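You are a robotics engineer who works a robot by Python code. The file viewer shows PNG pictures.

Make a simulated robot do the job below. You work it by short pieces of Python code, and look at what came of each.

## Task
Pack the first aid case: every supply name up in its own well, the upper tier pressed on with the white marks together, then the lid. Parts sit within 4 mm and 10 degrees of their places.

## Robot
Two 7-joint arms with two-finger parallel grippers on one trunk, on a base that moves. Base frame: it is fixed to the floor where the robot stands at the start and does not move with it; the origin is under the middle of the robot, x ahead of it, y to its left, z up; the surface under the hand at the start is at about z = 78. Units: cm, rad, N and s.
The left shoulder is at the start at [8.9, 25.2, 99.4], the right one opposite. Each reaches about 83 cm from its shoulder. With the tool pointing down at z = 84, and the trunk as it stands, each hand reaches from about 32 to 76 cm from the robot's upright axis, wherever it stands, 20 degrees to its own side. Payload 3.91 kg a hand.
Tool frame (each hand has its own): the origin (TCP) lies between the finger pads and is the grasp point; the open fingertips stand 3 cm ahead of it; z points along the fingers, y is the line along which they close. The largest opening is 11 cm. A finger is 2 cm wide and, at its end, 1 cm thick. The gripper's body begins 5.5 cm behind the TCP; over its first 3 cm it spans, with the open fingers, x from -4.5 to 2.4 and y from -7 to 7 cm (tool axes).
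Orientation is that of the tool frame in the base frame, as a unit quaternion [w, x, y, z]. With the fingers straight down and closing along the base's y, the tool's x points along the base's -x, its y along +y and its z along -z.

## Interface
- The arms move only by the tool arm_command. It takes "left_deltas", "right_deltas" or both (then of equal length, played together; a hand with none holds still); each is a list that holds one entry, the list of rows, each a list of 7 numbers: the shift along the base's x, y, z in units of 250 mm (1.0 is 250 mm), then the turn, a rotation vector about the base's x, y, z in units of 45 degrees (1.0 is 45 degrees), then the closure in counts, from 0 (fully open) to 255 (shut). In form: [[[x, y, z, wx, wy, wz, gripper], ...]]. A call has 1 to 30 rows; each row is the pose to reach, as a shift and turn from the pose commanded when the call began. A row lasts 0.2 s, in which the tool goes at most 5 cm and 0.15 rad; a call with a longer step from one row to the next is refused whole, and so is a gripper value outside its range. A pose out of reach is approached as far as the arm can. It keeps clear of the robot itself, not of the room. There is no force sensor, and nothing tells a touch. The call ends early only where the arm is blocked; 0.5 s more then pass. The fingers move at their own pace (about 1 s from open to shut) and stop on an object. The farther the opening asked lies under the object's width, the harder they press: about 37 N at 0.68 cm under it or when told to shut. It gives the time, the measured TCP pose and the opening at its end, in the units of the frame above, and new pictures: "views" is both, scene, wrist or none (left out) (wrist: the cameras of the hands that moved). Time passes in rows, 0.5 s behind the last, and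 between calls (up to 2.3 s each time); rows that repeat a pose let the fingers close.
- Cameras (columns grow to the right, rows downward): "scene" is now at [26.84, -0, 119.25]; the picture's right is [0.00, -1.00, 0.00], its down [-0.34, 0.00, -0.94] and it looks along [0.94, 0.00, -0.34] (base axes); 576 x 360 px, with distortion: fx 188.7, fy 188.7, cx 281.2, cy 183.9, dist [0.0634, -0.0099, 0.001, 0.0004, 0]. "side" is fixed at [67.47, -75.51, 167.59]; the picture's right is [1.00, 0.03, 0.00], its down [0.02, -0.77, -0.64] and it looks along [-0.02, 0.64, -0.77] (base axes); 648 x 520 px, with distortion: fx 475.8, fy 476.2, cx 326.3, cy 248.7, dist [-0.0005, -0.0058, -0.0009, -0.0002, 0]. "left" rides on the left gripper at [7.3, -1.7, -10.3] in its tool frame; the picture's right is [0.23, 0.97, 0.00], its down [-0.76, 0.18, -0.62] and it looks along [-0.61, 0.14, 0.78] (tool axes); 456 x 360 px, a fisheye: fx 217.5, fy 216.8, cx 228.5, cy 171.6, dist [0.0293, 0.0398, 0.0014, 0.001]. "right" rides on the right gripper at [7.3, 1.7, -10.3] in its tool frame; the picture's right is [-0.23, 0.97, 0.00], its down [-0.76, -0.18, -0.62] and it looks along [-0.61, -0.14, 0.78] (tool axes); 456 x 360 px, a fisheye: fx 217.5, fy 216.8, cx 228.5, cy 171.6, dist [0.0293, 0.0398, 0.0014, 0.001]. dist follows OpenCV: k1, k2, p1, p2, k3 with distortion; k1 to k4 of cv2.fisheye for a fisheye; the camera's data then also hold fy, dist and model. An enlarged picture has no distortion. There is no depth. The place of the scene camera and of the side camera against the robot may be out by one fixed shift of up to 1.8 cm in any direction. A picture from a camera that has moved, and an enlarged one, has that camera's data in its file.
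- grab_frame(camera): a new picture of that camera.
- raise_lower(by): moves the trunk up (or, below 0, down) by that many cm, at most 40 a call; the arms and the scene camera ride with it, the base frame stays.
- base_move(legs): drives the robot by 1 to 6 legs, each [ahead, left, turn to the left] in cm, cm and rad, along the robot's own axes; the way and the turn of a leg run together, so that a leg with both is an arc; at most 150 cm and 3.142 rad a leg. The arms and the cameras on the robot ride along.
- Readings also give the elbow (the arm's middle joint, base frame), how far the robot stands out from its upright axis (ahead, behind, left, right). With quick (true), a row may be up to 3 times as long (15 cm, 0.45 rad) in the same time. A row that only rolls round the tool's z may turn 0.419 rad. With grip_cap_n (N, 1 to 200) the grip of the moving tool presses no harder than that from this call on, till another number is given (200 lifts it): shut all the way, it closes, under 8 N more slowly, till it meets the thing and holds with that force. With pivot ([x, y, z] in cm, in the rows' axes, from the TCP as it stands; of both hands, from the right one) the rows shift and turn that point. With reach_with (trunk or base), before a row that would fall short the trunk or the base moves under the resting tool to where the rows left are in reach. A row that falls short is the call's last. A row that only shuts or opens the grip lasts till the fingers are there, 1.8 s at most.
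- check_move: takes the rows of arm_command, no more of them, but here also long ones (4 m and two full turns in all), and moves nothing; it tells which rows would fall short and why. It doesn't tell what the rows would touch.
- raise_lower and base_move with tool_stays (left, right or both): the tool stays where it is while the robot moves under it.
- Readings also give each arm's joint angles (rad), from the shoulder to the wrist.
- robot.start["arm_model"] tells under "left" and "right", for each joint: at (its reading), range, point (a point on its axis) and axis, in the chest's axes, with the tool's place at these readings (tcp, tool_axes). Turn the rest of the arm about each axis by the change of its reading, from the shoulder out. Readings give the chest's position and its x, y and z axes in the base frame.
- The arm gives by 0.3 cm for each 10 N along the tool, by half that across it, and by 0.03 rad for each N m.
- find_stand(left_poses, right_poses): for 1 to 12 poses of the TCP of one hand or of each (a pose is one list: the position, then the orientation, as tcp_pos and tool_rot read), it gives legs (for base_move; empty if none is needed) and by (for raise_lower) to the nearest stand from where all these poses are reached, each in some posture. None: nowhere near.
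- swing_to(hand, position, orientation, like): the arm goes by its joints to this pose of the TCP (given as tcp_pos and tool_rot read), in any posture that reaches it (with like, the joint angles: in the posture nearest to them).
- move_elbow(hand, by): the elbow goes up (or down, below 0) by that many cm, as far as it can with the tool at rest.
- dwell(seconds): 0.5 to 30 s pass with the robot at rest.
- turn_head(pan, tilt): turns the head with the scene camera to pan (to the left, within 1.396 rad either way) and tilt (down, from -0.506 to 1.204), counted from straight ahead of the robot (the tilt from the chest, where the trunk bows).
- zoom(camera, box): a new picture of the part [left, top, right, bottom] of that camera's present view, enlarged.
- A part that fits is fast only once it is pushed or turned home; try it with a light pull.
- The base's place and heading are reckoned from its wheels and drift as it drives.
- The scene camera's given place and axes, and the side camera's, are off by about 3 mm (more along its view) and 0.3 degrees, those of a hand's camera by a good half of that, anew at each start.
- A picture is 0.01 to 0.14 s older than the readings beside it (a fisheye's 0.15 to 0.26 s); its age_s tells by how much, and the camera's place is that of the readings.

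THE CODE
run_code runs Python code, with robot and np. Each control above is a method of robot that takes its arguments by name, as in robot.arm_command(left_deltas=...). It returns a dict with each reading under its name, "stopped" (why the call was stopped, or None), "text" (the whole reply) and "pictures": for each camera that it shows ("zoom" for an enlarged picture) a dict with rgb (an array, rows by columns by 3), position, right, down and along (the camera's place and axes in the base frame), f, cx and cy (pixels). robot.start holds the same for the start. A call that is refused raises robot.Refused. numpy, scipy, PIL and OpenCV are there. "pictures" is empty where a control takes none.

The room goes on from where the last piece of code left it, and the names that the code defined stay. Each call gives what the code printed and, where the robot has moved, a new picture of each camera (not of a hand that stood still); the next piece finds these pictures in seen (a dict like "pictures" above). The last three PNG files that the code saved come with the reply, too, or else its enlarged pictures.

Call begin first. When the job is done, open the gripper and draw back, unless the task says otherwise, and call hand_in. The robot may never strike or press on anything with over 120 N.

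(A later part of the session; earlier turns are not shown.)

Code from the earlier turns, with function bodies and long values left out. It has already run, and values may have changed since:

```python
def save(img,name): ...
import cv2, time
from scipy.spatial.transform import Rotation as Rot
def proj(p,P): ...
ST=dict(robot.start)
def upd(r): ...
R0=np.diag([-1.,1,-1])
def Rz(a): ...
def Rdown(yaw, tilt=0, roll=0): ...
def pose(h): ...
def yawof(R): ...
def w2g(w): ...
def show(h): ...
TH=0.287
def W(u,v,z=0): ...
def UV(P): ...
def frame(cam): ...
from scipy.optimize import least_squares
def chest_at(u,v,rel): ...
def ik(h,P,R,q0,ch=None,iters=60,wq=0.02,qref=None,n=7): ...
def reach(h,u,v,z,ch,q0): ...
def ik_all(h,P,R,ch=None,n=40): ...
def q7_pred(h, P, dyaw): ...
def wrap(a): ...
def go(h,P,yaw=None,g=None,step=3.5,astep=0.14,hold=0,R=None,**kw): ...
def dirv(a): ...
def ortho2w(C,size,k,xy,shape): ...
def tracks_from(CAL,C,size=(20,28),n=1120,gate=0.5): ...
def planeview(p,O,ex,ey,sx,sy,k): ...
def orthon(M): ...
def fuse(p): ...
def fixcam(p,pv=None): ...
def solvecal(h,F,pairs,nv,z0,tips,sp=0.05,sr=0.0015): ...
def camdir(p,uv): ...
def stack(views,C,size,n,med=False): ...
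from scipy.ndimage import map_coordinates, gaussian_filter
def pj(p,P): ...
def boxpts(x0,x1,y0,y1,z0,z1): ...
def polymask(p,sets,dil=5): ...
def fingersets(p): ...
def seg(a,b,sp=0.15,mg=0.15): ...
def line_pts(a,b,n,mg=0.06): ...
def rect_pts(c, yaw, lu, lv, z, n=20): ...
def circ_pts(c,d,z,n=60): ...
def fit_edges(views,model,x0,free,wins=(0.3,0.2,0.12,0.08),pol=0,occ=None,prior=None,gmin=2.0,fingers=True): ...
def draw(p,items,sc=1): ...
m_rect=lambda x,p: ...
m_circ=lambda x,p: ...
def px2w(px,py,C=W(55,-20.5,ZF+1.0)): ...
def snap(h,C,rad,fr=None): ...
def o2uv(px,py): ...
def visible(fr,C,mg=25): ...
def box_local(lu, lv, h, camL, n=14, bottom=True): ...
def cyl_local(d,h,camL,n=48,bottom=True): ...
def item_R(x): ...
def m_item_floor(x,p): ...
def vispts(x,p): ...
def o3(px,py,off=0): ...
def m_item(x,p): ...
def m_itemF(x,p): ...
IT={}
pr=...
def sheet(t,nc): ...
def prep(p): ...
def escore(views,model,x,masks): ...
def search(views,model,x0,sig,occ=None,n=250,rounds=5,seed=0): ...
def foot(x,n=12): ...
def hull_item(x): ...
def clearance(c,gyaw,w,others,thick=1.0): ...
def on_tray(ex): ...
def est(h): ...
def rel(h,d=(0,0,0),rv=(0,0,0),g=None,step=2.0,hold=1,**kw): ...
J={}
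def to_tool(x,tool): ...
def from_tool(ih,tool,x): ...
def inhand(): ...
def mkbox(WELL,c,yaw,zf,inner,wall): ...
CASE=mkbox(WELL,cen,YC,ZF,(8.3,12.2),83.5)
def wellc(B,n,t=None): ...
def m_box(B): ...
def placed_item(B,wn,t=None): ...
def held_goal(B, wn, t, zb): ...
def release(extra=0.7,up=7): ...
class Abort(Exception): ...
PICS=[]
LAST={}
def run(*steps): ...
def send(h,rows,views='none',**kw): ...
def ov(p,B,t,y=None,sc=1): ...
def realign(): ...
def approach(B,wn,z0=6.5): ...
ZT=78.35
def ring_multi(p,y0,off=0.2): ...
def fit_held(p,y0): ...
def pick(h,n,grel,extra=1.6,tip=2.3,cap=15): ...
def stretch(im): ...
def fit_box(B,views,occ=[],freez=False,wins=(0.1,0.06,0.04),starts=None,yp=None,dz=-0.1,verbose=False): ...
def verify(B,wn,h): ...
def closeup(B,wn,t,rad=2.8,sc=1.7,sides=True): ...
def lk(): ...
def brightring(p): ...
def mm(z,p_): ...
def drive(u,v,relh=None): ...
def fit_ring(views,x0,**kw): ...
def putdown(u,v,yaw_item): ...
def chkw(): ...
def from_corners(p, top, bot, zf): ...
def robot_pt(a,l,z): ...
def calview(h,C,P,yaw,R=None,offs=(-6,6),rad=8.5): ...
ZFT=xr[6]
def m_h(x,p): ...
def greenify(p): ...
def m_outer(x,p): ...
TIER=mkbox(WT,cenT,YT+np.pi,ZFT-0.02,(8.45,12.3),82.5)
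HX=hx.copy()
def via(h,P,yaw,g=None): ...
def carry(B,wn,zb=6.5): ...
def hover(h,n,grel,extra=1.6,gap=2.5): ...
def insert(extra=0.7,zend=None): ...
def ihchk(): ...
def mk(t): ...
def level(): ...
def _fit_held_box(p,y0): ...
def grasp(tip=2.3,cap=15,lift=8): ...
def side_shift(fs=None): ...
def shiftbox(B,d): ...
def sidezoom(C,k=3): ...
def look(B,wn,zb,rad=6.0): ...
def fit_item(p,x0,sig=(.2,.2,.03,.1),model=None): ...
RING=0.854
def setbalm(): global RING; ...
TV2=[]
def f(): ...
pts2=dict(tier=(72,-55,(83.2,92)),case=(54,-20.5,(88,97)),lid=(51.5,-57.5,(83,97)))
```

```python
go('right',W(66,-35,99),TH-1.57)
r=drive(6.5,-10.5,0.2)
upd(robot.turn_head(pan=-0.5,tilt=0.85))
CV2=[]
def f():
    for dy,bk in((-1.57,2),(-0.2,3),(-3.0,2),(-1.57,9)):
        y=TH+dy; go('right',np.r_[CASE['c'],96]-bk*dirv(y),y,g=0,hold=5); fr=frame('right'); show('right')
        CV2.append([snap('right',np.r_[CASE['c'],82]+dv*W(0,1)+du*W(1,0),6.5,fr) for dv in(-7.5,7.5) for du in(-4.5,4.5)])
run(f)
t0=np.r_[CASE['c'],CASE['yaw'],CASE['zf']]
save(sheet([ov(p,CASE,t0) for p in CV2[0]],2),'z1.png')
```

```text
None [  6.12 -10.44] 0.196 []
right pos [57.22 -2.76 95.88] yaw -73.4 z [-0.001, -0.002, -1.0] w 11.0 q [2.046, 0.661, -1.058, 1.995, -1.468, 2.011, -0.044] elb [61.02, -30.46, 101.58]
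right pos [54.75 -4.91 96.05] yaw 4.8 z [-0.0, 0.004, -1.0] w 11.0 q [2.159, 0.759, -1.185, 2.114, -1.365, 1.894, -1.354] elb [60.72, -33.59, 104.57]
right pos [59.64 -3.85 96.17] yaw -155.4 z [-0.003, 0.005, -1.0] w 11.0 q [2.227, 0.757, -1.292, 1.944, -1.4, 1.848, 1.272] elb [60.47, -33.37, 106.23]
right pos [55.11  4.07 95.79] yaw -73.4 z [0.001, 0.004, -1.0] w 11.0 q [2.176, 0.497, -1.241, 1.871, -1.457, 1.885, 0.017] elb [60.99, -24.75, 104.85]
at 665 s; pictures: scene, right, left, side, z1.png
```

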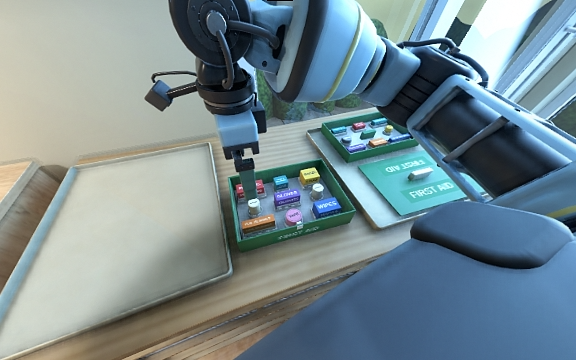

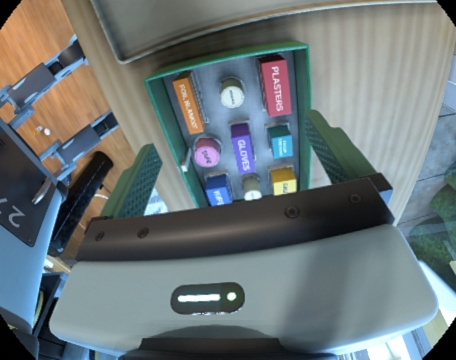

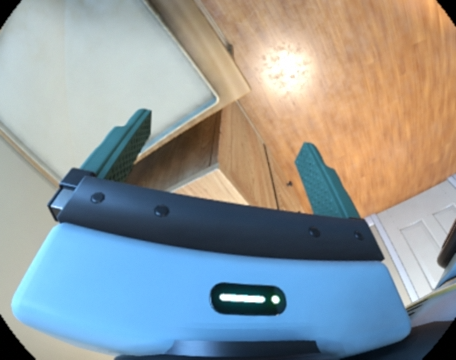

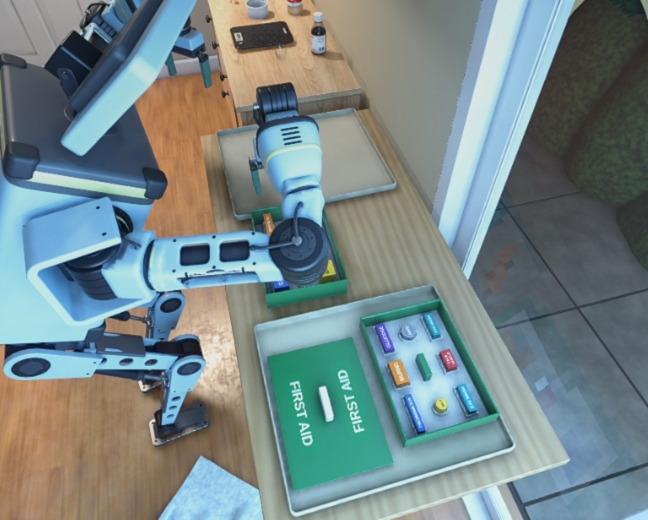

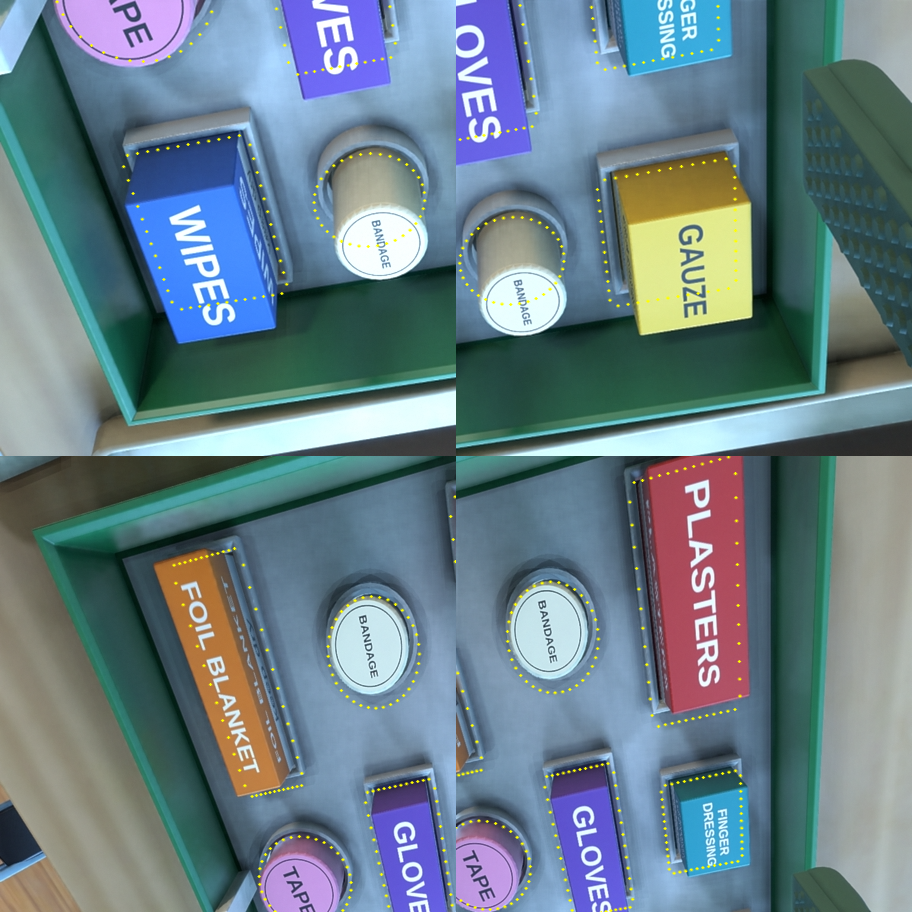

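```python
CASE['c']=CASE['c']+W(0,0.4)[:2]; CASE['yp']=0.5
def fitviews(B,sets):
    ts=[]
    for vs in sets:
        t,i=fit_box(B,vs,freez=True,dz=0); print(i); ts.append(t)
    return np.array(ts)
ts=fitviews(CASE,CV2); tm=ts.mean(0); CASE['c']=tm[:2]; CASE['yaw']=tm[2]; print(UV(tm[:2]),np.degrees(tm[2]-TH),tm[3])
# wall outline relative to the wells
for vs,t in zip(CV2,ts):
    x,i=fit_edges([greenify(p) for p in vs],m_outer,[t[0],t[1],t[2],17.8,25.55,t[3]+4.76],[0,1,2,3,4],wins=(0.12,0.08,0.05),pol=-1,prior=[.02,.02,.3,.02,.02,0]); print('wall',UV(x[:2]-t[:2]),np.round(np.degrees(x[2]-t[2]),2),x[3:],i)
TV3=[]; LV=[]
def f():
    go('right',W(64,-38,97),TH-2.2)
    for dy,bk in((-1.57,2),(-3.1,2),(-4.69,2)):
        y=TH+dy; go('right',np.r_[TIER['c'],94]-bk*dirv(y),y,hold=5); fr=frame('right'); show('right')
        TV3.append([snap('right',np.r_[TIER['c'],81]+dv*W(0,1)+du*W(1,0),6.5,fr) for dv in(-7.5,7.5) for du in(-4.5,4.5)])
run(f)
t0=np.r_[TIER['c'],TIER['yaw'],TIER['zf']]
save(np.vstack([np.hstack([cv2.resize(ov(p,CASE,ts[0]),(342,342),interpolation=cv2.INTER_AREA) for p in CV2[0]]),np.hstack([cv2.resize(ov(p,TIER,t0),(342,342),interpolation=cv2.INTER_AREA) for p in TV3[0]])]),'z1.png')
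```

```text
{'n': 237, 'med': 0.012, 'inl': 0.83, 'd': [0.106, 0.015, 0.01, -0.114]}
{'n': 180, 'med': 0.01, 'inl': 0.91, 'd': [0.15, -0.01, 0.011, -0.122]}
{'n': 222, 'med': 0.013, 'inl': 0.83, 'd': [0.162, 0.037, 0.009, -0.109]}
{'n': 168, 'med': 0.01, 'inl': 0.89, 'd': [-0.006, 0.107, 0.011, -0.154]}
[ 54.22 -20.43] -1.2458270538907261 78.61766681288081
wall [ 0.   -0.09] -0.03 [17.81 25.68 83.39] {'n': 131, 'med': 0.004, 'inl': 0.95}
wall [ 0.04 -0.04] -0.06 [17.81 25.64 83.38] {'n': 104, 'med': 0.005, 'inl': 1.0}
wall [-0.02 -0.05] 0.04 [17.81 25.43 83.39] {'n': 98, 'med': 0.008, 'inl': 1.0}
wall [ 0. -0.] -0.03 [17.81 25.55 83.35] {'n': 52, 'med': 0.002, 'inl': 1.0}
right pos [ 84.37 -30.89  93.91] yaw -73.7 z [0.001, 0.002, -1.0] w 11.0 q [2.126, 1.052, -1.18, 1.11, -1.752, 1.881, -1.344] elb [57.35, -42.51, 103.95]
right pos [ 86.99 -31.54  94.02] yaw -161.4 z [-0.003, -0.005, -1.0] w 11.0 q [2.128, 0.96, -1.117, 0.909, -1.861, 1.895, 0.056] elb [58.63, -39.96, 104.63]
right pos [ 85.47 -34.84  93.91] yaw 108.0 z [0.001, 0.002, -1.0] w 11.0 q [2.044, 1.042, -0.991, 1.004, -1.894, 1.934, 1.627] elb [57.3, -42.54, 102.85]
at 676 s; pictures: scene, right, side, z1.png
```

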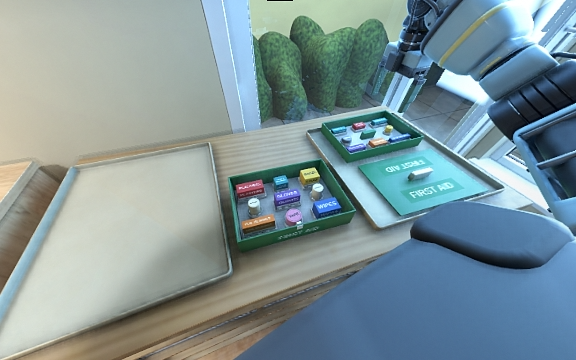

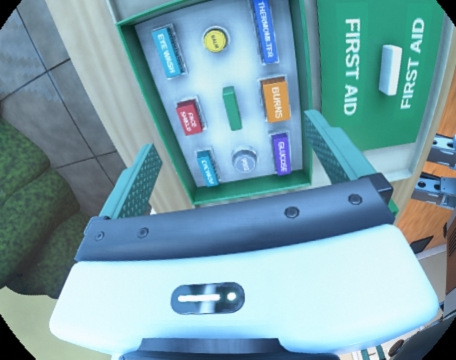

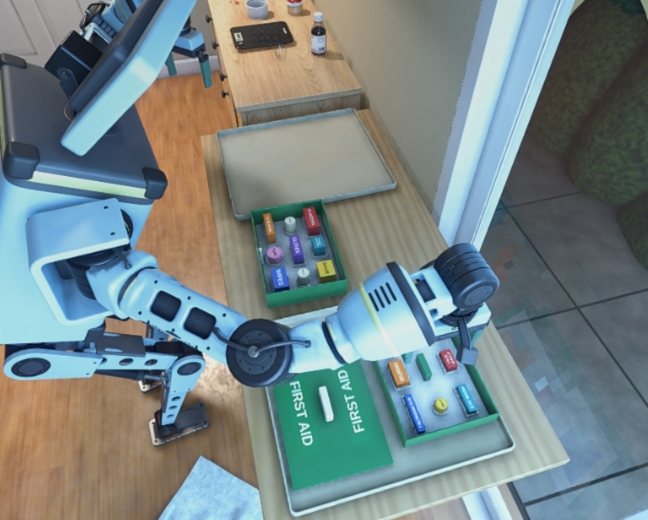

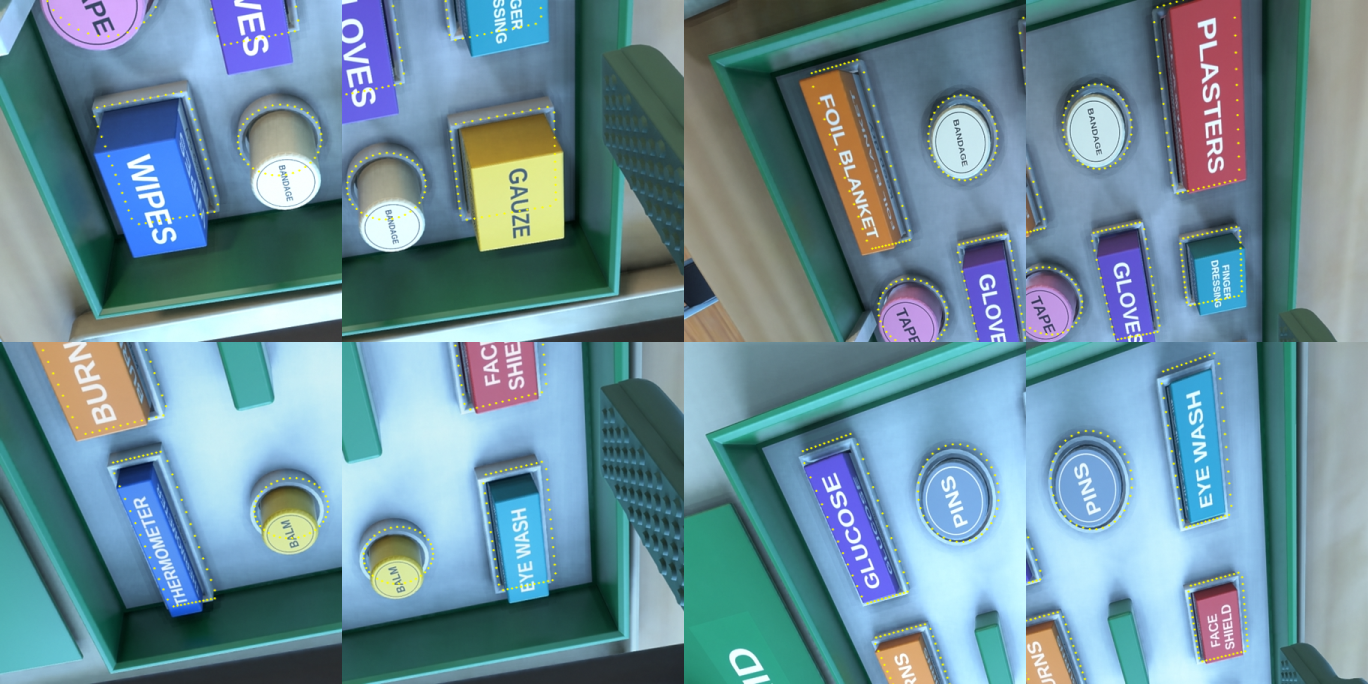

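```python
TIER['c']=TIER['c']+W(-0.15,-0.05)[:2]; TIER['yp']=0.5; HX[:2]=TIER['c']
ts=fitviews(TIER,TV3); tm=ts.mean(0); TIER['c']=tm[:2]; TIER['yaw']=tm[2]; HX[:2]=tm[:2]; HX[2]=tm[2]; print(UV(tm[:2]),np.degrees(tm[2]-TH),tm[3])
for vs,t in zip(TV3,ts):
    x,i=fit_edges([greenify(p) for p in vs],m_outer,[t[0],t[1],t[2],17.8,25.5,t[3]+3.3],[0,1,2,3,4],wins=(0.12,0.08,0.05),pol=-1,prior=[.02,.02,.3,.02,.02,0]); print('wall',UV(x[:2]-t[:2]),np.round(np.degrees(x[2]-t[2]),2),x[3:],i)
gy=TIER['yaw']-np.pi/2
def f():
    go('right',np.r_[TIER['c'],87.5],gy,g=w2g(3.0),hold=6); show('right')
run(f)
def tierviews():
    fr=frame('right'); p0,Rt=pose('right'); z=p0[2]+J.get('dzf',ZFT-p0[2])+1
    return [snap('right',np.r_[(p0+a*Rt[:,0]+b*Rt[:,1])[:2],z],4.5,fr) for a,b in((0,-5),(0,5),(6,-5),(6,0),(6,5))]
J.clear(); vs=tierviews(); t,i=fit_box(TIER,vs,freez=True); print(i); TH0=(t,vs[0]['tool'])
ph=snap('right',np.r_[TIER['c'],81],5); hh=HX.copy(); hh[:2]=t[:2]; hh[2]=t[2]; hh[5]=t[3]+2.53
save(draw(ph,[(vispts(hh,ph),(255,0,0)),(m_box(TIER)(t,ph)[0],(255,255,0))],1.5),'z1.png')
```

```text
{'n': 249, 'med': 0.006, 'inl': 1.0, 'd': [-0.009, -0.095, -0.002, -0.039]}
{'n': 198, 'med': 0.005, 'inl': 0.93, 'd': [0.067, 0.03, -0.001, -0.037]}
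{'n': 263, 'med': 0.006, 'inl': 0.96, 'd': [0.007, -0.065, -0.001, -0.102]}
[ 72.12 -55.49] 181.15420635616445 79.16449874745108
wall [ 0.03 -0.02] -0.09 [17.81 25.49 82.48] {'n': 112, 'med': 0.004, 'inl': 1.0}
wall [0.02 0.  ] -0.01 [17.79 25.42 82.49] {'n': 82, 'med': 0.006, 'inl': 0.99}
wall [-0.    0.04] -0.04 [17.76 25.49 82.42] {'n': 136, 'med': 0.006, 'inl': 0.94}
right pos [ 84.81 -32.8   87.67] yaw 107.4 z [-0.0, -0.007, -1.0] w 6.97 q [1.895, 1.073, -1.023, 1.117, -1.833, 1.796, 1.731] elb [56.52, -43.74, 100.3]
{'n': 285, 'med': 0.005, 'inl': 1.0, 'd': [-0.005, 0.017, 0.0, -0.061]}
at 680 s; pictures: scene, right, side, z1.png
```

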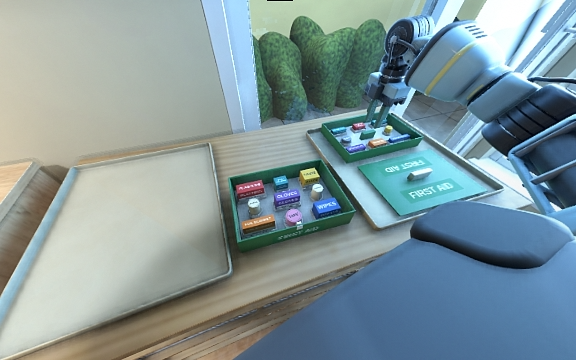

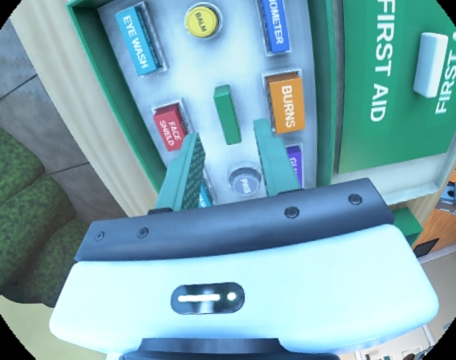

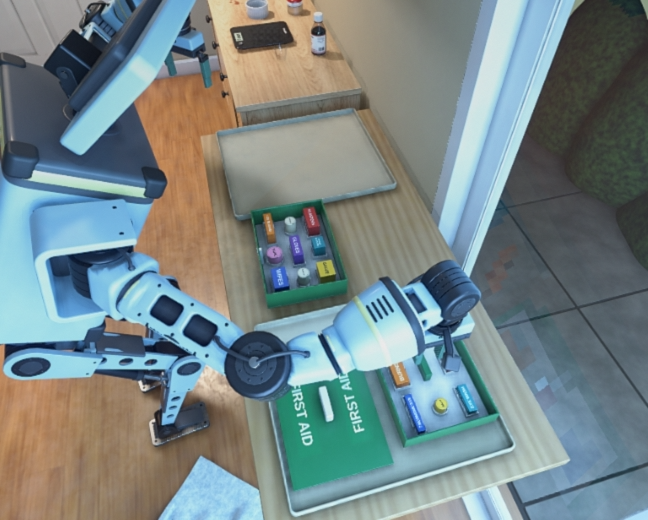

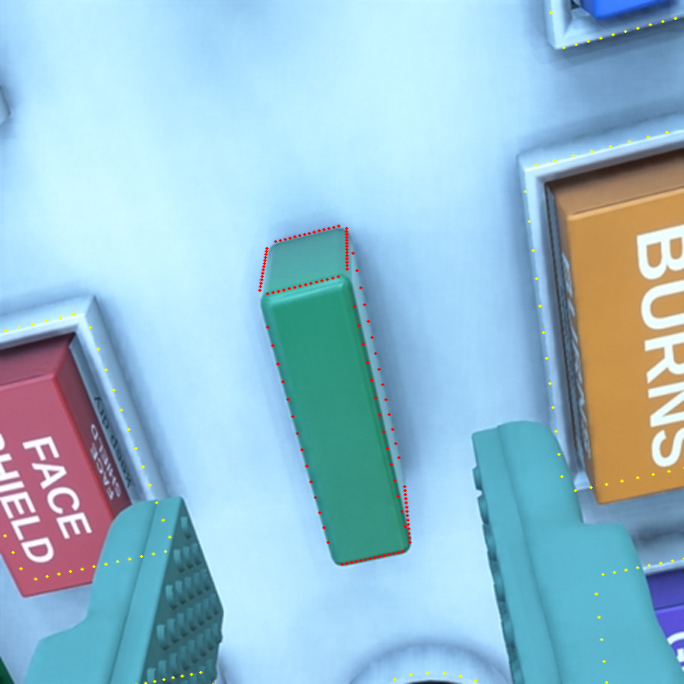

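```python
t,(p0,Rt)=TH0; P=np.array([t[0],t[1],t[3]+3.45]); d=P-p0; rv=Rot.from_matrix(Rdown(t[2]-np.pi/2)@Rt.T).as_rotvec(); print(d,np.degrees(rv))
def boxfit6(B,vs,t6):
    # t6: x,y,yaw,zf,tilt about box u, tilt about box v
    L=[rect_pts(w[:2],0,w[2],w[3],0.96,12) if w[3] else circ_pts(w[:2],w[2],0.96,36) for w in B['wells'].values()]
    PL=np.vstack([a for a,b in L]);TL=np.vstack([b for a,b in L])
    def RO(t): return Rz(t[2])@Rot.from_rotvec([t[4],t[5],0]).as_matrix(),np.array([t[0],t[1],t[3]])
    def m(t,p):
        R,O=RO(t); cam=R.T@(p['position']-O); Q=PL+(cam-PL)*((3.3-0.96)/(cam[2]-0.96))
        return PL@R.T+O,TL@R.T,(np.abs(Q[:,0])<B['inner'][0]-0.1)&(np.abs(Q[:,1])<B['inner'][1]-0.1)
    R,O=RO(t6); occ=[]
    for wn,n in B['filled'].items():
        x=IT[n][:7].copy(); x[:2]=B['wells'][wn][:2]; x[2]=0; x[5]=x[6]; occ.append(hull_item(x)@R.T+O)
    occ.append(boxpts(-.65,.65,-2.33,2.33,0,2.53)@R.T+O); best=None
    for s in[(0,0),(.12,0),(-.12,0),(0,.12),(0,-.12)]:
        t,i=fit_edges(vs,m,np.array(t6)+[s[0],s[1],0,0,0,0],range(6),wins=(0.15,0.1,0.06,0.04),occ=occ,pol=-1)
        sc=i['n']*i['inl']*(1-15*i['med'])
        if best is None or sc>best[0]: best=(sc,t,i)
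    _,t,i=best; return RO(t),i,(lambda p:m(t,p)[0])
def tier_inhand():
    upd(robot.dwell(seconds=0.6)); J['dzf']=-3.45; vs=tierviews(); p0,Rt=vs[0]['tool']; c,Ri=J['ihT']; O=p0+Rt@c; R=Rt@Ri; yw=np.arctan2(R[1,0],R[0,0]); tl=Rot.from_matrix(Rz(-yw)@R).as_rotvec()
    (R,O),i,pts=boxfit6(TIER,vs,[O[0],O[1],yw,O[2],tl[0],tl[1]])
    J['ihT']=(Rt.T@(O-p0),Rt.T@R); print('tier in hand',J['ihT'][0],'turn',np.degrees(Rot.from_matrix(J['ihT'][1]@RN.T).as_rotvec()),i,'w',ST['right_gripper_width'])
    PICS.extend([draw(p,[(pts(p),(255,255,0))]) for p in (vs[0],vs[1],vs[2],vs[4])])
RN=R0.T@Rz(np.pi/2)
def f():
    rel('right',[d[0],d[1],0],rv,hold=4); print(ST['right_gripper_width'])
    if ST['right_gripper_width']>3.5: raise Abort('still wide')
    rel('right',[0,0,d[2]],step=1.0,hold=2); print('err',est('right')[0]-P)
    rel('right',g=255,hold=4,grip_cap_n=200); print('w',ST['right_gripper_width'])
    J['ihT']=(np.array([0,0,3.45]),RN); tier_inhand(); J['ihT0']=J['ihT']; PICS.clear()
    rel('right',[0,0,1.0],step=0.25,hold=0); rel('right',[0,0,3.0],step=0.6,hold=2); tier_inhand(); show('right')
run(f)
```

```text
[ 0.01 -0.03 -5.02] [0.35 0.05 0.24]
3.01
err [0.16 0.18 0.03]
w 1.35
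tier in hand [ 0.13 -0.01  3.65] turn [-0.08  0.06  0.08] {'n': 218, 'med': 0.006, 'inl': 0.94} w 1.35
tier in hand [ 0.13 -0.01  3.65] turn [-0.11  0.02  0.05] {'n': 211, 'med': 0.005, 'inl': 0.96} w 1.35
right pos [ 84.93 -32.7   86.5 ] yaw 107.7 z [-0.0, 0.003, -1.0] w 1.35 q [1.869, 1.073, -1.012, 1.115, -1.829, 1.775, 1.721] elb [56.19, -43.81, 100.05]
at 688 s; pictures: scene, right, side, z1.png
```

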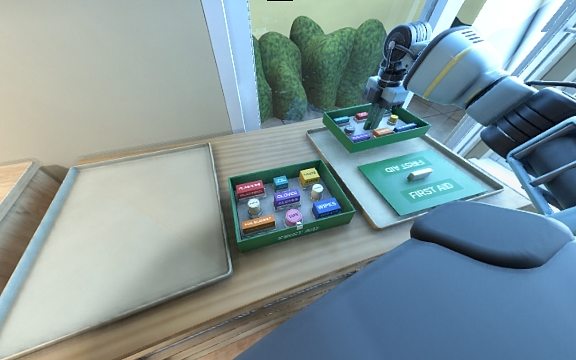

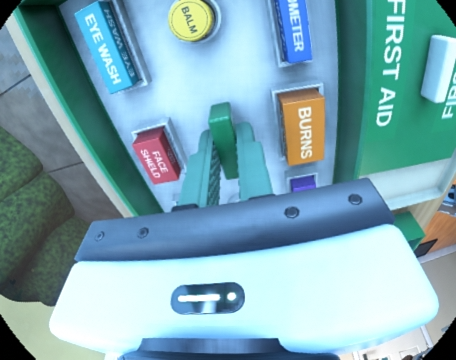

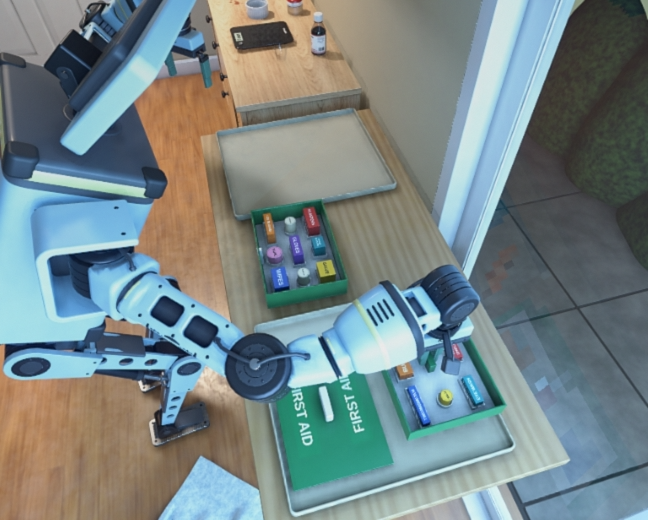

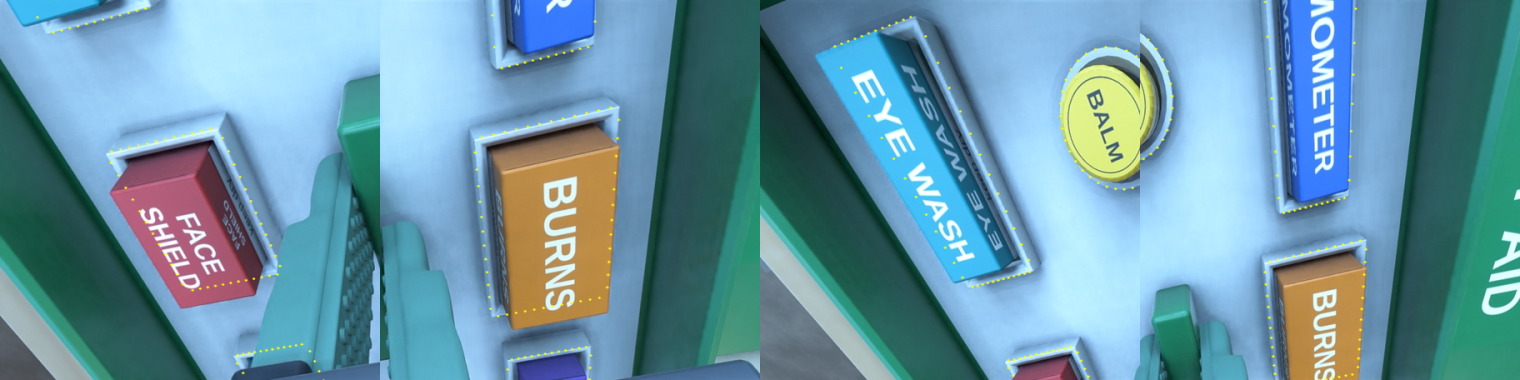

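```python
def f():
    p0=pose('right')[0]; go('right',[p0[0],p0[1],93],step=1.2)
    go('right',W(68,-50,93),TH+np.pi+0.02,step=1.0,astep=0.07); show('right')
    go('right',W(64,-42,93),CASE['yaw']-np.pi/2,step=1.0,astep=0.07,hold=2); show('right'); tier_inhand()
run(f)
RL=Rdown(TH-np.pi/2,tilt=np.radians(42)); PLv=W(53,8,85.5)
show('left')
for o in ik_all('left',PLv,RL,n=30): print(o)
```

```text
right pos [ 79.49 -28.65  92.85] yaw -162.5 z [-0.002, -0.002, -1.0] w 1.35 q [1.943, 1.141, -1.005, 1.426, -1.719, 1.922, 0.414] elb [55.73, -45.49, 101.68]
right pos [ 73.22 -22.38  93.04] yaw -74.9 z [-0.0, 0.003, -1.0] w 1.35 q [1.953, 1.14, -1.037, 1.714, -1.611, 1.922, -0.806] elb [55.78, -45.27, 101.38]
tier in hand [0.12 0.01 3.62] turn [-0.1   0.06 -0.11] {'n': 209, 'med': 0.005, 'inl': 0.98} w 1.35
left pos [ 27.58  38.03 101.74] yaw 62.2 z [0.008, -0.002, -1.0] w 11.0 q [2.299, 1.203, -1.117, 2.168, -1.178, 2.004, -1.473] elb [3.02, 50.97, 106.63]
(array([-0.78,  2.4 ,  1.19,  1.81,  2.31, -0.83, -1.07]), np.float64(0.163143367187764), array([ 18.1 ,  47.81, 107.58]))
(array([-0.64,  2.46,  0.99,  1.81, -0.64,  0.74,  1.93]), np.float64(0.10699260309059522), array([ 18.89,  46.75, 111.08]))
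(array([ 2.21,  0.77, -1.76,  1.81, -0.97,  0.92,  2.17]), np.float64(0.7025634121952291), array([ 17.58,  48.3 , 104.31]))
(array([ 1.48,  0.57, -0.74,  1.81,  1.61, -1.54, -0.76]), np.float64(0.4687657775416141), array([18.11, 43.11, 86.84]))
(array([ 1.46,  0.55, -0.71,  1.81, -1.55,  1.56,  2.38]), np.float64(0.4434722165287799), array([18.24, 42.67, 86.29]))
(array([ 1.85,  0.76, -1.28,  1.81,  1.89, -1.17, -0.83]), np.float64(0.7025548046248662), array([17.08, 47.69, 96.36]))
at 700 s; pictures: scene, right, side, z1.png
```

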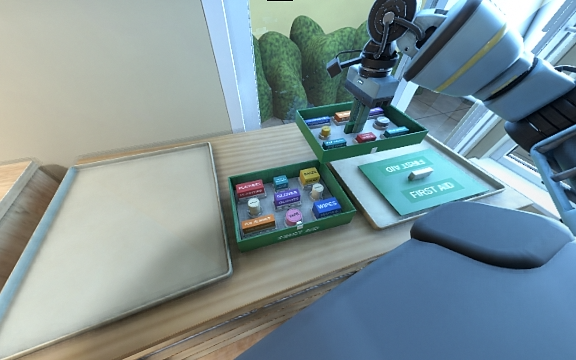

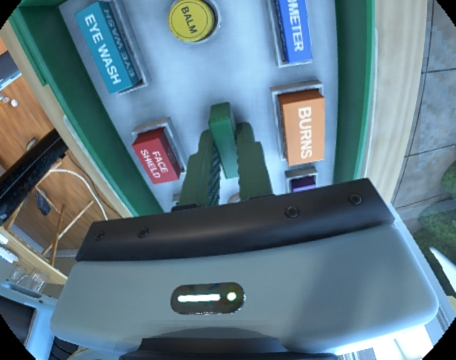

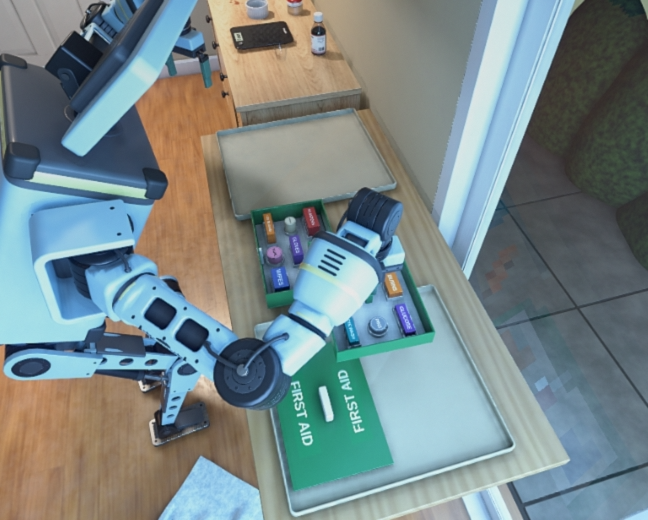

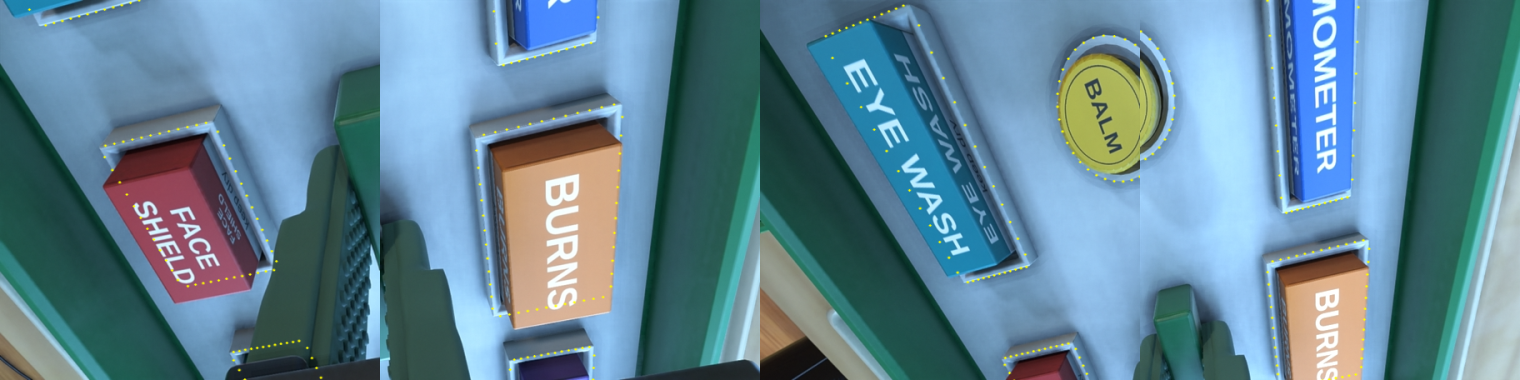

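```python
def tier_goal(zfloor):
    c,Ri=J['ihT']; Rt=Rz(CASE['yaw'])@Ri.T; return np.r_[CASE['c'],zfloor]-Rt@c,Rt
def f():
    go('left',W(50,20,97),TH+2.4); show('left')
    go('left',W(53,14,95),TH-np.pi/2); show('left')
    go('left',W(54,8,90),TH-np.pi/2,R=RL,step=1.5,astep=0.1); go('left',W(54,8,84.8),TH-np.pi/2,R=RL,step=1.2,hold=2); show('left')
    P,Rt=tier_goal(89.4); go('right',P,yawof(Rt),R=Rt,step=1.2,hold=4); show('right')
run(f)
upd(robot.dwell(seconds=0.5))
pl=snap('left',W(54,-8,86),11); save(cv2.resize(pl['rgb'][::-1,::-1],None,fx=2,fy=2,interpolation=cv2.INTER_CUBIC),'z1.png')
```

```text
left pos [42.12 33.41 97.23] yaw 154.0 z [-0.008, 0.002, -1.0] w 11.0 q [2.258, 0.782, -1.307, 1.869, -1.4, 1.871, 0.185] elb [17.01, 48.23, 106.64]
left pos [46.86 28.33 94.9 ] yaw -73.4 z [-0.006, 0.005, -1.0] w 11.0 q [2.272, 0.604, -1.407, 1.772, -1.431, 1.782, 2.564] elb [22.11, 45.36, 107.25]
left pos [49.63 22.88 84.82] yaw -73.4 z [0.192, -0.642, -0.742] w 11.0 q [1.801, 0.723, -1.222, 1.768, -1.281, 1.204, 2.295] elb [17.69, 46.96, 94.94]
right pos [57.71 -4.22 93.19] yaw -74.5 z [-0.002, 0.001, -1.0] w 1.35 q [2.218, 0.787, -1.365, 2.039, -1.421, 1.77, -0.087] elb [60.23, -34.26, 105.66]
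at 716 s; pictures: scene, right, left, side, z1.png
```

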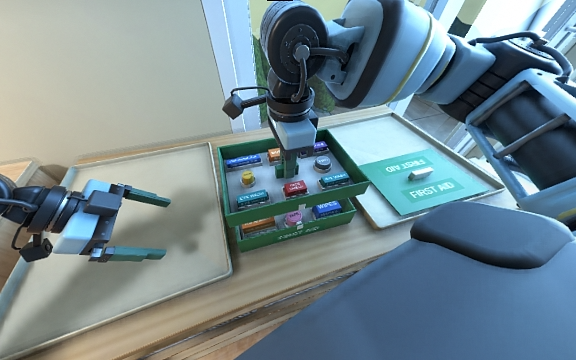

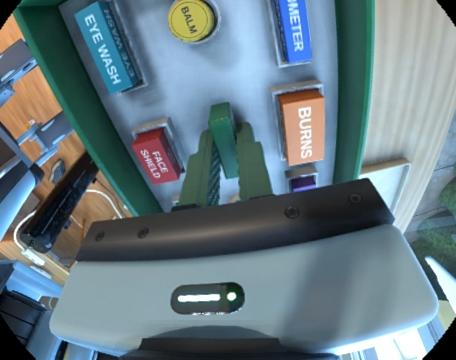

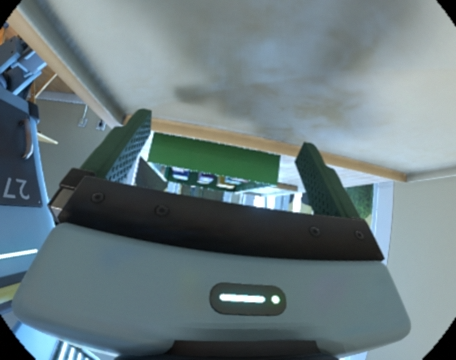

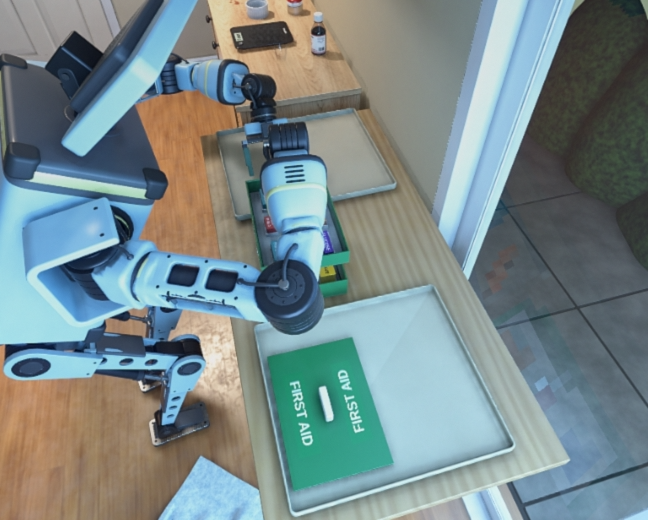

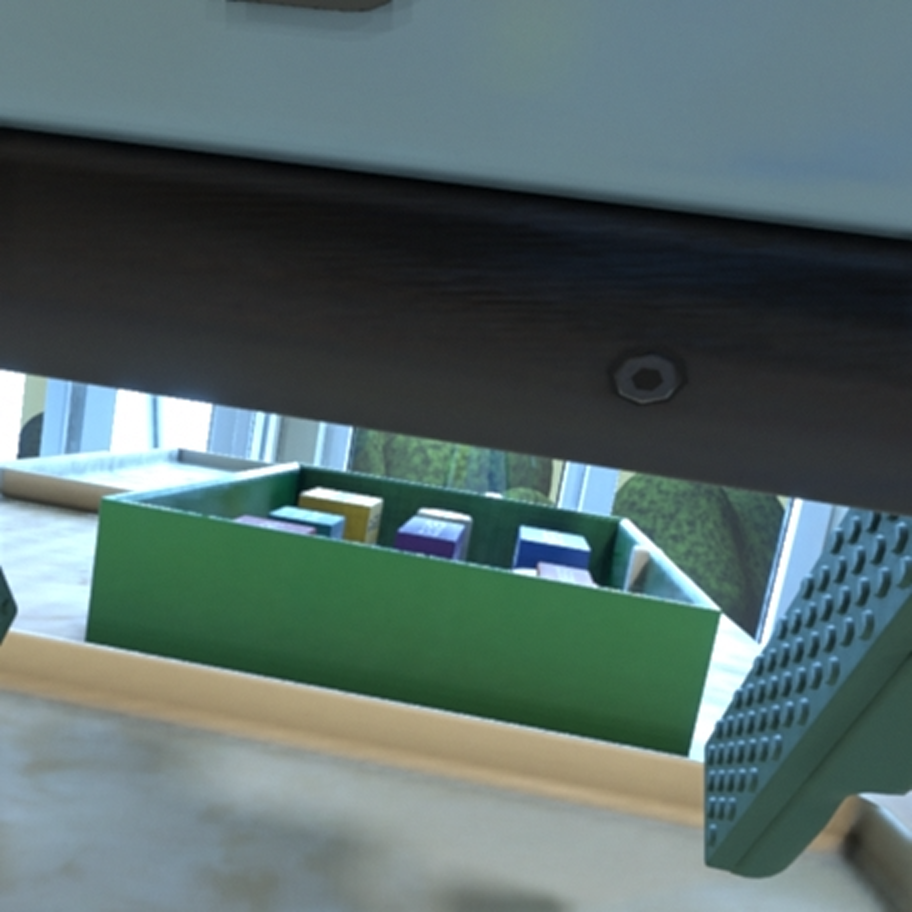

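```python
def f():
    go('left',W(54,8,85.2),TH-np.pi/2,R=Rdown(TH-np.pi/2,tilt=np.radians(49)),step=1.2,astep=0.06,hold=2); show('left')
    P,Rt=tier_goal(85.8); go('right',P,yawof(Rt),R=Rt,step=0.8,hold=4); show('right'); print('goal',P,'est',est('right')[0])
run(f)
upd(robot.dwell(seconds=0.5))
def cpt(a,b,z): return np.r_[CASE['c']+Rz(CASE['yaw'])[:2,:2]@[a,b],z]
def up2(im,k=1.5): return cv2.resize(im,None,fx=k,fy=k,interpolation=cv2.INTER_CUBIC)
def zoomat(cam,C,half):
    fr=frame(cam); uv=proj(fr,C); H,Wd=fr['rgb'].shape[:2]; hy=half if cam in('left','right') else half*H/Wd
    p=dict(robot.zoom(camera=cam,box=[int(uv[0]-half),int(uv[1]-hy),int(uv[0]+half),int(uv[1]+hy)])['pictures']['zoom']); p['cam']=cam
    if cam in('left','right'): p['tool']=pose(cam); p['w']=ST[cam+'_gripper_width']; p=fixcam(p)
    return p
def seamviews(z=84):
    return [zoomat('left',cpt(a,12.75,z),38) for a in(6.5,-6.5)],[zoomat('scene',cpt(-8.9,b,z),48) for b in(9,-8)]
LVs,SVs=seamviews()
save(np.hstack([up2(p['rgb'][::-1,::-1]) for p in LVs]),'z1.png'); save(np.hstack([up2(p['rgb'],1.3) for p in SVs]),'z2.png')
```

```text
left pos [49.54 22.99 85.06] yaw -73.4 z [0.215, -0.727, -0.652] w 11.0 q [1.749, 0.747, -1.182, 1.747, -1.182, 1.157, 2.201] elb [16.58, 47.24, 93.91]
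right pos [57.91 -4.37 89.35] yaw -75.0 z [-0.002, 0.001, -1.0] w 1.35 q [2.147, 0.805, -1.398, 2.063, -1.501, 1.717, -0.086] elb [60.42, -34.9, 103.83]
goal [57.81 -4.36 89.42] est [57.93 -4.36 89.34]
at 719 s; pictures: scene, right, left, side, z1.png, z2.png
```

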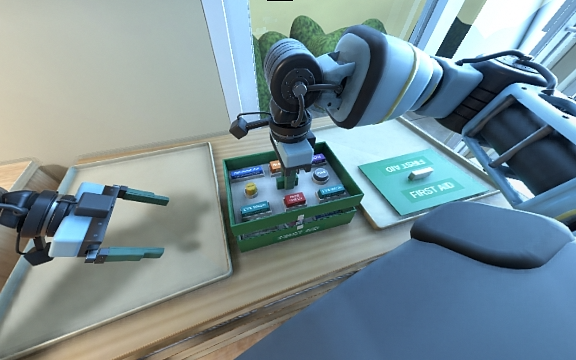

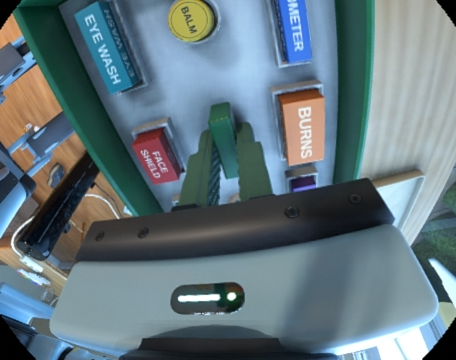

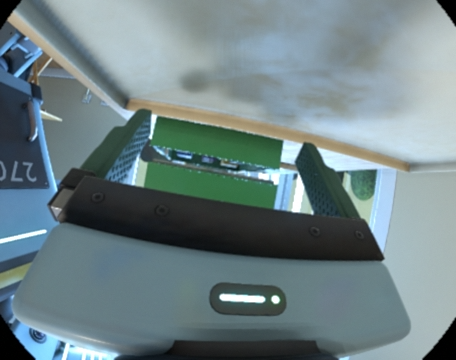

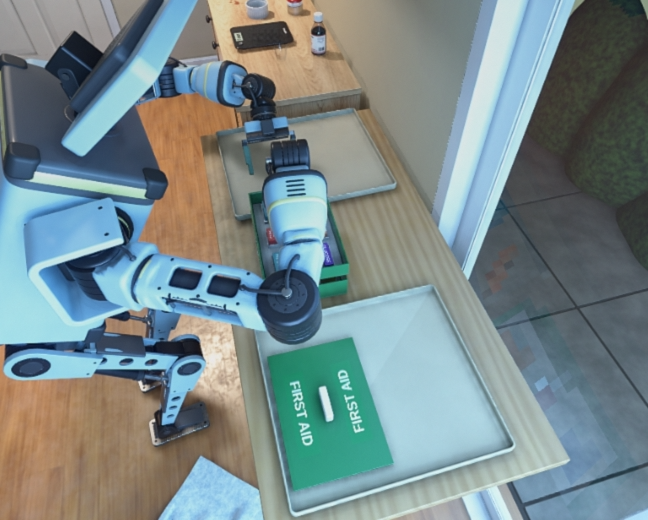

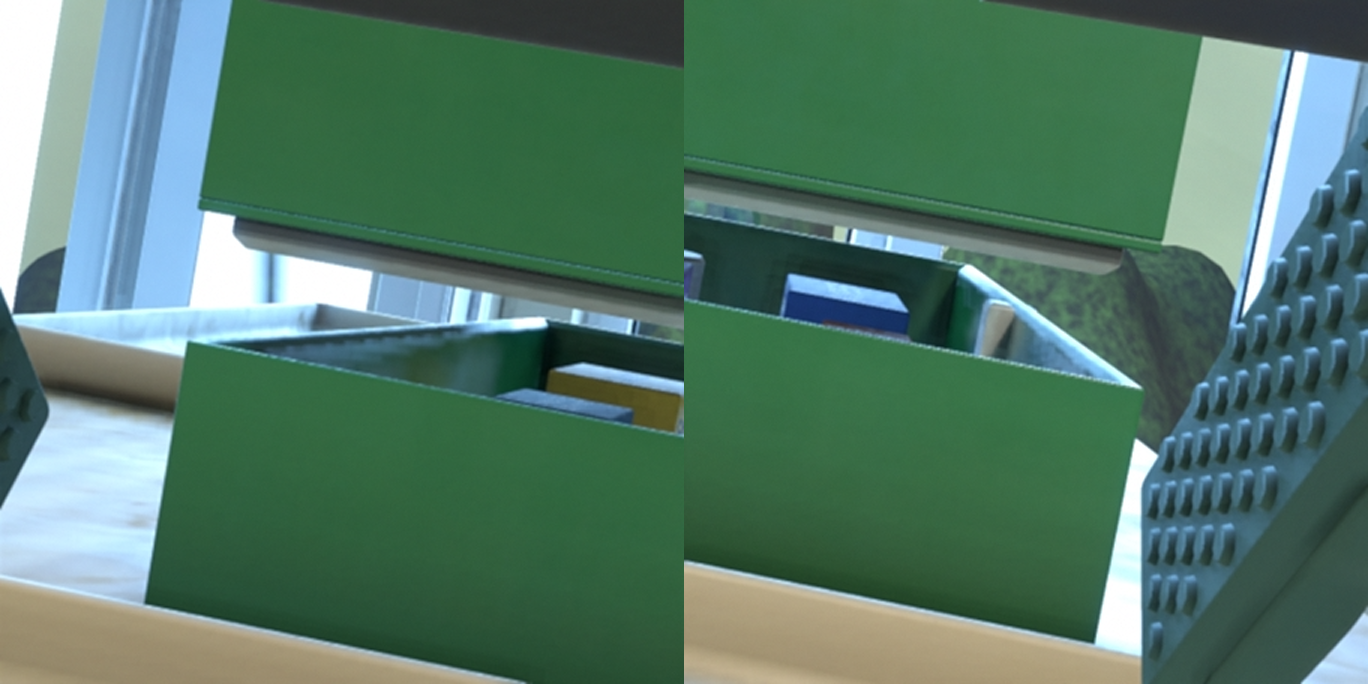

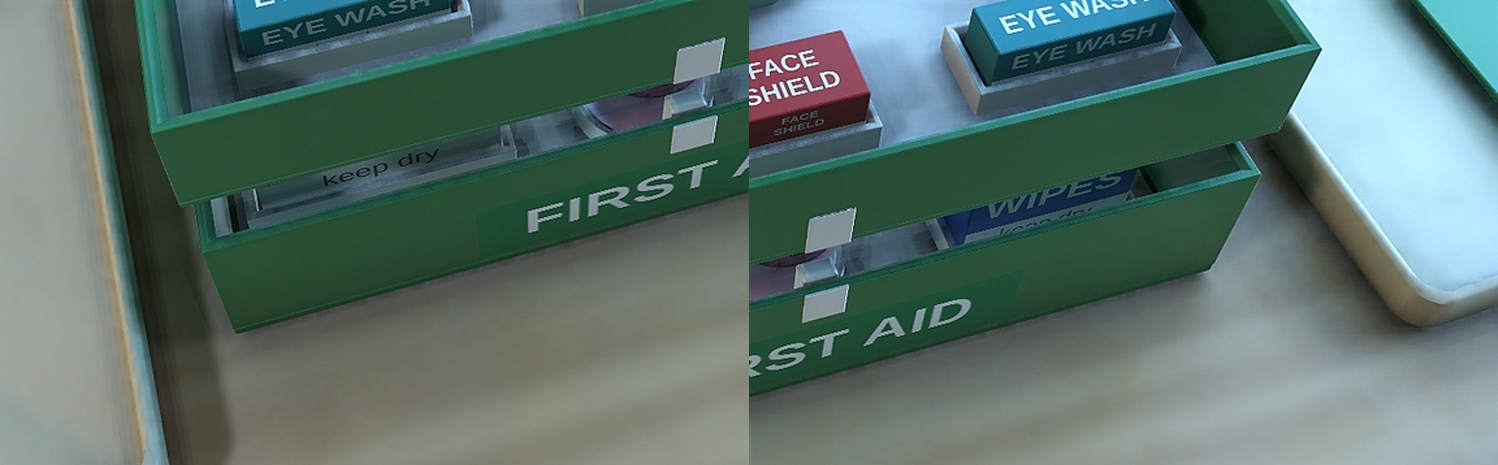

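```python
HU,HV=8.9,12.75
def vline(p,a,b,z0,z1,off,sgn,win=0.45):
    # fits the silhouette edge of an upright corner; returns image point and direction
    g=greenify(p); P,_=line_pts(cpt(a,b,z0)+off,cpt(a,b,z1)+off,30,0.0); uv=pj(p,P); t=uv[-1]-uv[0]; t/=np.linalg.norm(t); nr=np.array([-t[1],t[0]])
    inside=pj(p,cpt(a*0.9 if sgn=='a' else a,b*0.9 if sgn=='b' else b,(z0+z1)/2)+off)-uv.mean(0)
    if nr@inside<0: nr=-nr
    sc=p['f']/((P[15]-p['position'])@p['along']); s=np.arange(-win*sc,win*sc,0.25); sm=gaussian_filter(g['rgb'][...,0].astype(np.float32),0.8)
    ok=(uv.min(1)>3)&(uv[:,0]<sm.shape[1]-3)&(uv[:,1]<sm.shape[0]-3); uv=uv[ok]
    Q=uv[:,None]+nr*s[None,:,None]; G=np.gradient(map_coordinates(sm,[Q[...,1],Q[...,0]],order=1,mode='nearest'),axis=1); G=gaussian_filter(G,(0,1.5))
    o=s[G.argmax(1)]; k=(uv-uv[0])@t; best=None
    for i in range(len(o)):
        for j in range(i+5,len(o)):
            c=np.polyfit(k[[i,j]],o[[i,j]],1); m=np.abs(np.polyval(c,k)-o)<0.8
            if abs(c[0])<0.08 and (best is None or m.sum()>best.sum()): best=m
    pts=(uv+nr*o[:,None])[best]
    return pts,nr,sc
def corner_off(p,a,b,zc,zt,off,sgn):
    pc,nr,sc=vline(p,a,b,*zc,off,sgn); pt,_,_=vline(p,a,b,*zt,off,sgn)
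    t=np.array([nr[1],-nr[0]]); A=np.vstack([pc,pt]); k=A@t; k-=k.mean(); lab=np.r_[np.zeros(len(pc)),np.ones(len(pt))]
    c=np.linalg.lstsq(np.c_[k,np.ones(len(k)),lab],A@nr,rcond=None)[0]
    C=cpt(a,b,(zc[1]+zt[0])/2)+off; R2=Rz(CASE['yaw']); Jm=[(pj(p,C+0.01*d)-pj(p,C))@nr/0.01/sc for d in(R2[:,0],R2[:,1],R2@[-b,a,0])]
    return c[2]/sc,Jm,(len(pc),len(pt)),A
def case_model(x,p):
    Ps=[];Ts=[]
    for A_,B_ in(((-HU,HV,83.38),(-HU,-HV,83.38)),((-HU,HV,78.1),(-HU,-HV,78.1)),((-HU,HV,78.3),(-HU,HV,83.2)),((-HU,-HV,78.3),(-HU,-HV,83.2))):
        P,T=line_pts(cpt(*A_)+x[:3],cpt(*B_)+x[:3],30,0.03); Ps.append(P);Ts.append(T)
    return np.vstack(Ps),np.vstack(Ts)
# offset of the scene camera from four clicked case corners
obs=[(SVs[0],(206,253),(-HU,HV,83.38)),(SVs[0],(235,333),(-HU,HV,78.05)),(SVs[1],(1260-749,173),(-HU,-HV,83.38)),(SVs[1],(1210-749,270),(-HU,-HV,78.05))]
rs=least_squares(lambda x:np.concatenate([pj(p,cpt(*c)+x)-(np.array(uv)+0.5)/1.3+0.5 for p,uv,c in obs]),np.zeros(3)); OFFS=rs.x; print(OFFS,np.round(rs.fun,1))
def misalign(zbot,ztop,zc=(80.6,83.1),show_=True):
    upd(robot.dwell(seconds=0.5)); LVs,SVs=seamviews(z=(zc[1]+zbot)/2); rows=[];rhs=[];ims=[]
    for p,(a,b),off,sg in((LVs[0],(HU,HV),np.zeros(3),'a'),(LVs[1],(-HU,HV),np.zeros(3),'a'),(SVs[0],(-HU,HV),OFFS,'b'),(SVs[1],(-HU,-HV),OFFS,'b')):
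        o,Jm,n,A=corner_off(p,a,b,zc,(zbot+0.3,ztop-0.3),off,sg); rows.append(Jm); rhs.append(o); print('  corner',a,b,'inward %.3f'%o,np.round(Jm,2),n)
        im=p['rgb'].copy()
        for u in A: cv2.circle(im,(int(round(u[0])),int(round(u[1]))),1,(255,0,0),-1)
        ims.append(im[::-1,::-1] if p['cam']=='left' else im)
    A=np.array(rows); x=np.linalg.lstsq(np.vstack([A,[0,0,6]]),np.r_[rhs,0],rcond=None)[0]; print('upper part off by du %.3f dv %.3f dyaw %.2f deg'%(x[0],x[1],np.degrees(x[2])),'res',np.round(A@x-rhs,3))
    save(np.hstack(ims[:2]),'z1.png'); save(np.hstack(ims[2:]),'z2.png'); return x
mx=misalign(85.45,88.3)
```

```text
[0.75 0.59 0.59] [-2.2 -3.3  1.8  0.4  1.   1.6 -0.5  1.8]
  corner 8.9 12.75 inward -0.163 [-0.95 -0.39  8.72] (30, 30)
  corner -8.9 12.75 inward 0.181 [  1.05  -0.23 -11.37] (30, 30)
  corner -8.9 12.75 inward -0.029 [ 0.23 -1.08  6.67] (30, 30)
  corner -8.9 -12.75 inward 0.145 [0.89 0.71 5.  ] (30, 29)
upper part off by du 0.146 dv 0.039 dyaw -0.13 deg res [-0.01 -0.01  0.01  0.  ]
at 720 s; pictures: scene, side, z1.png, z2.png
```

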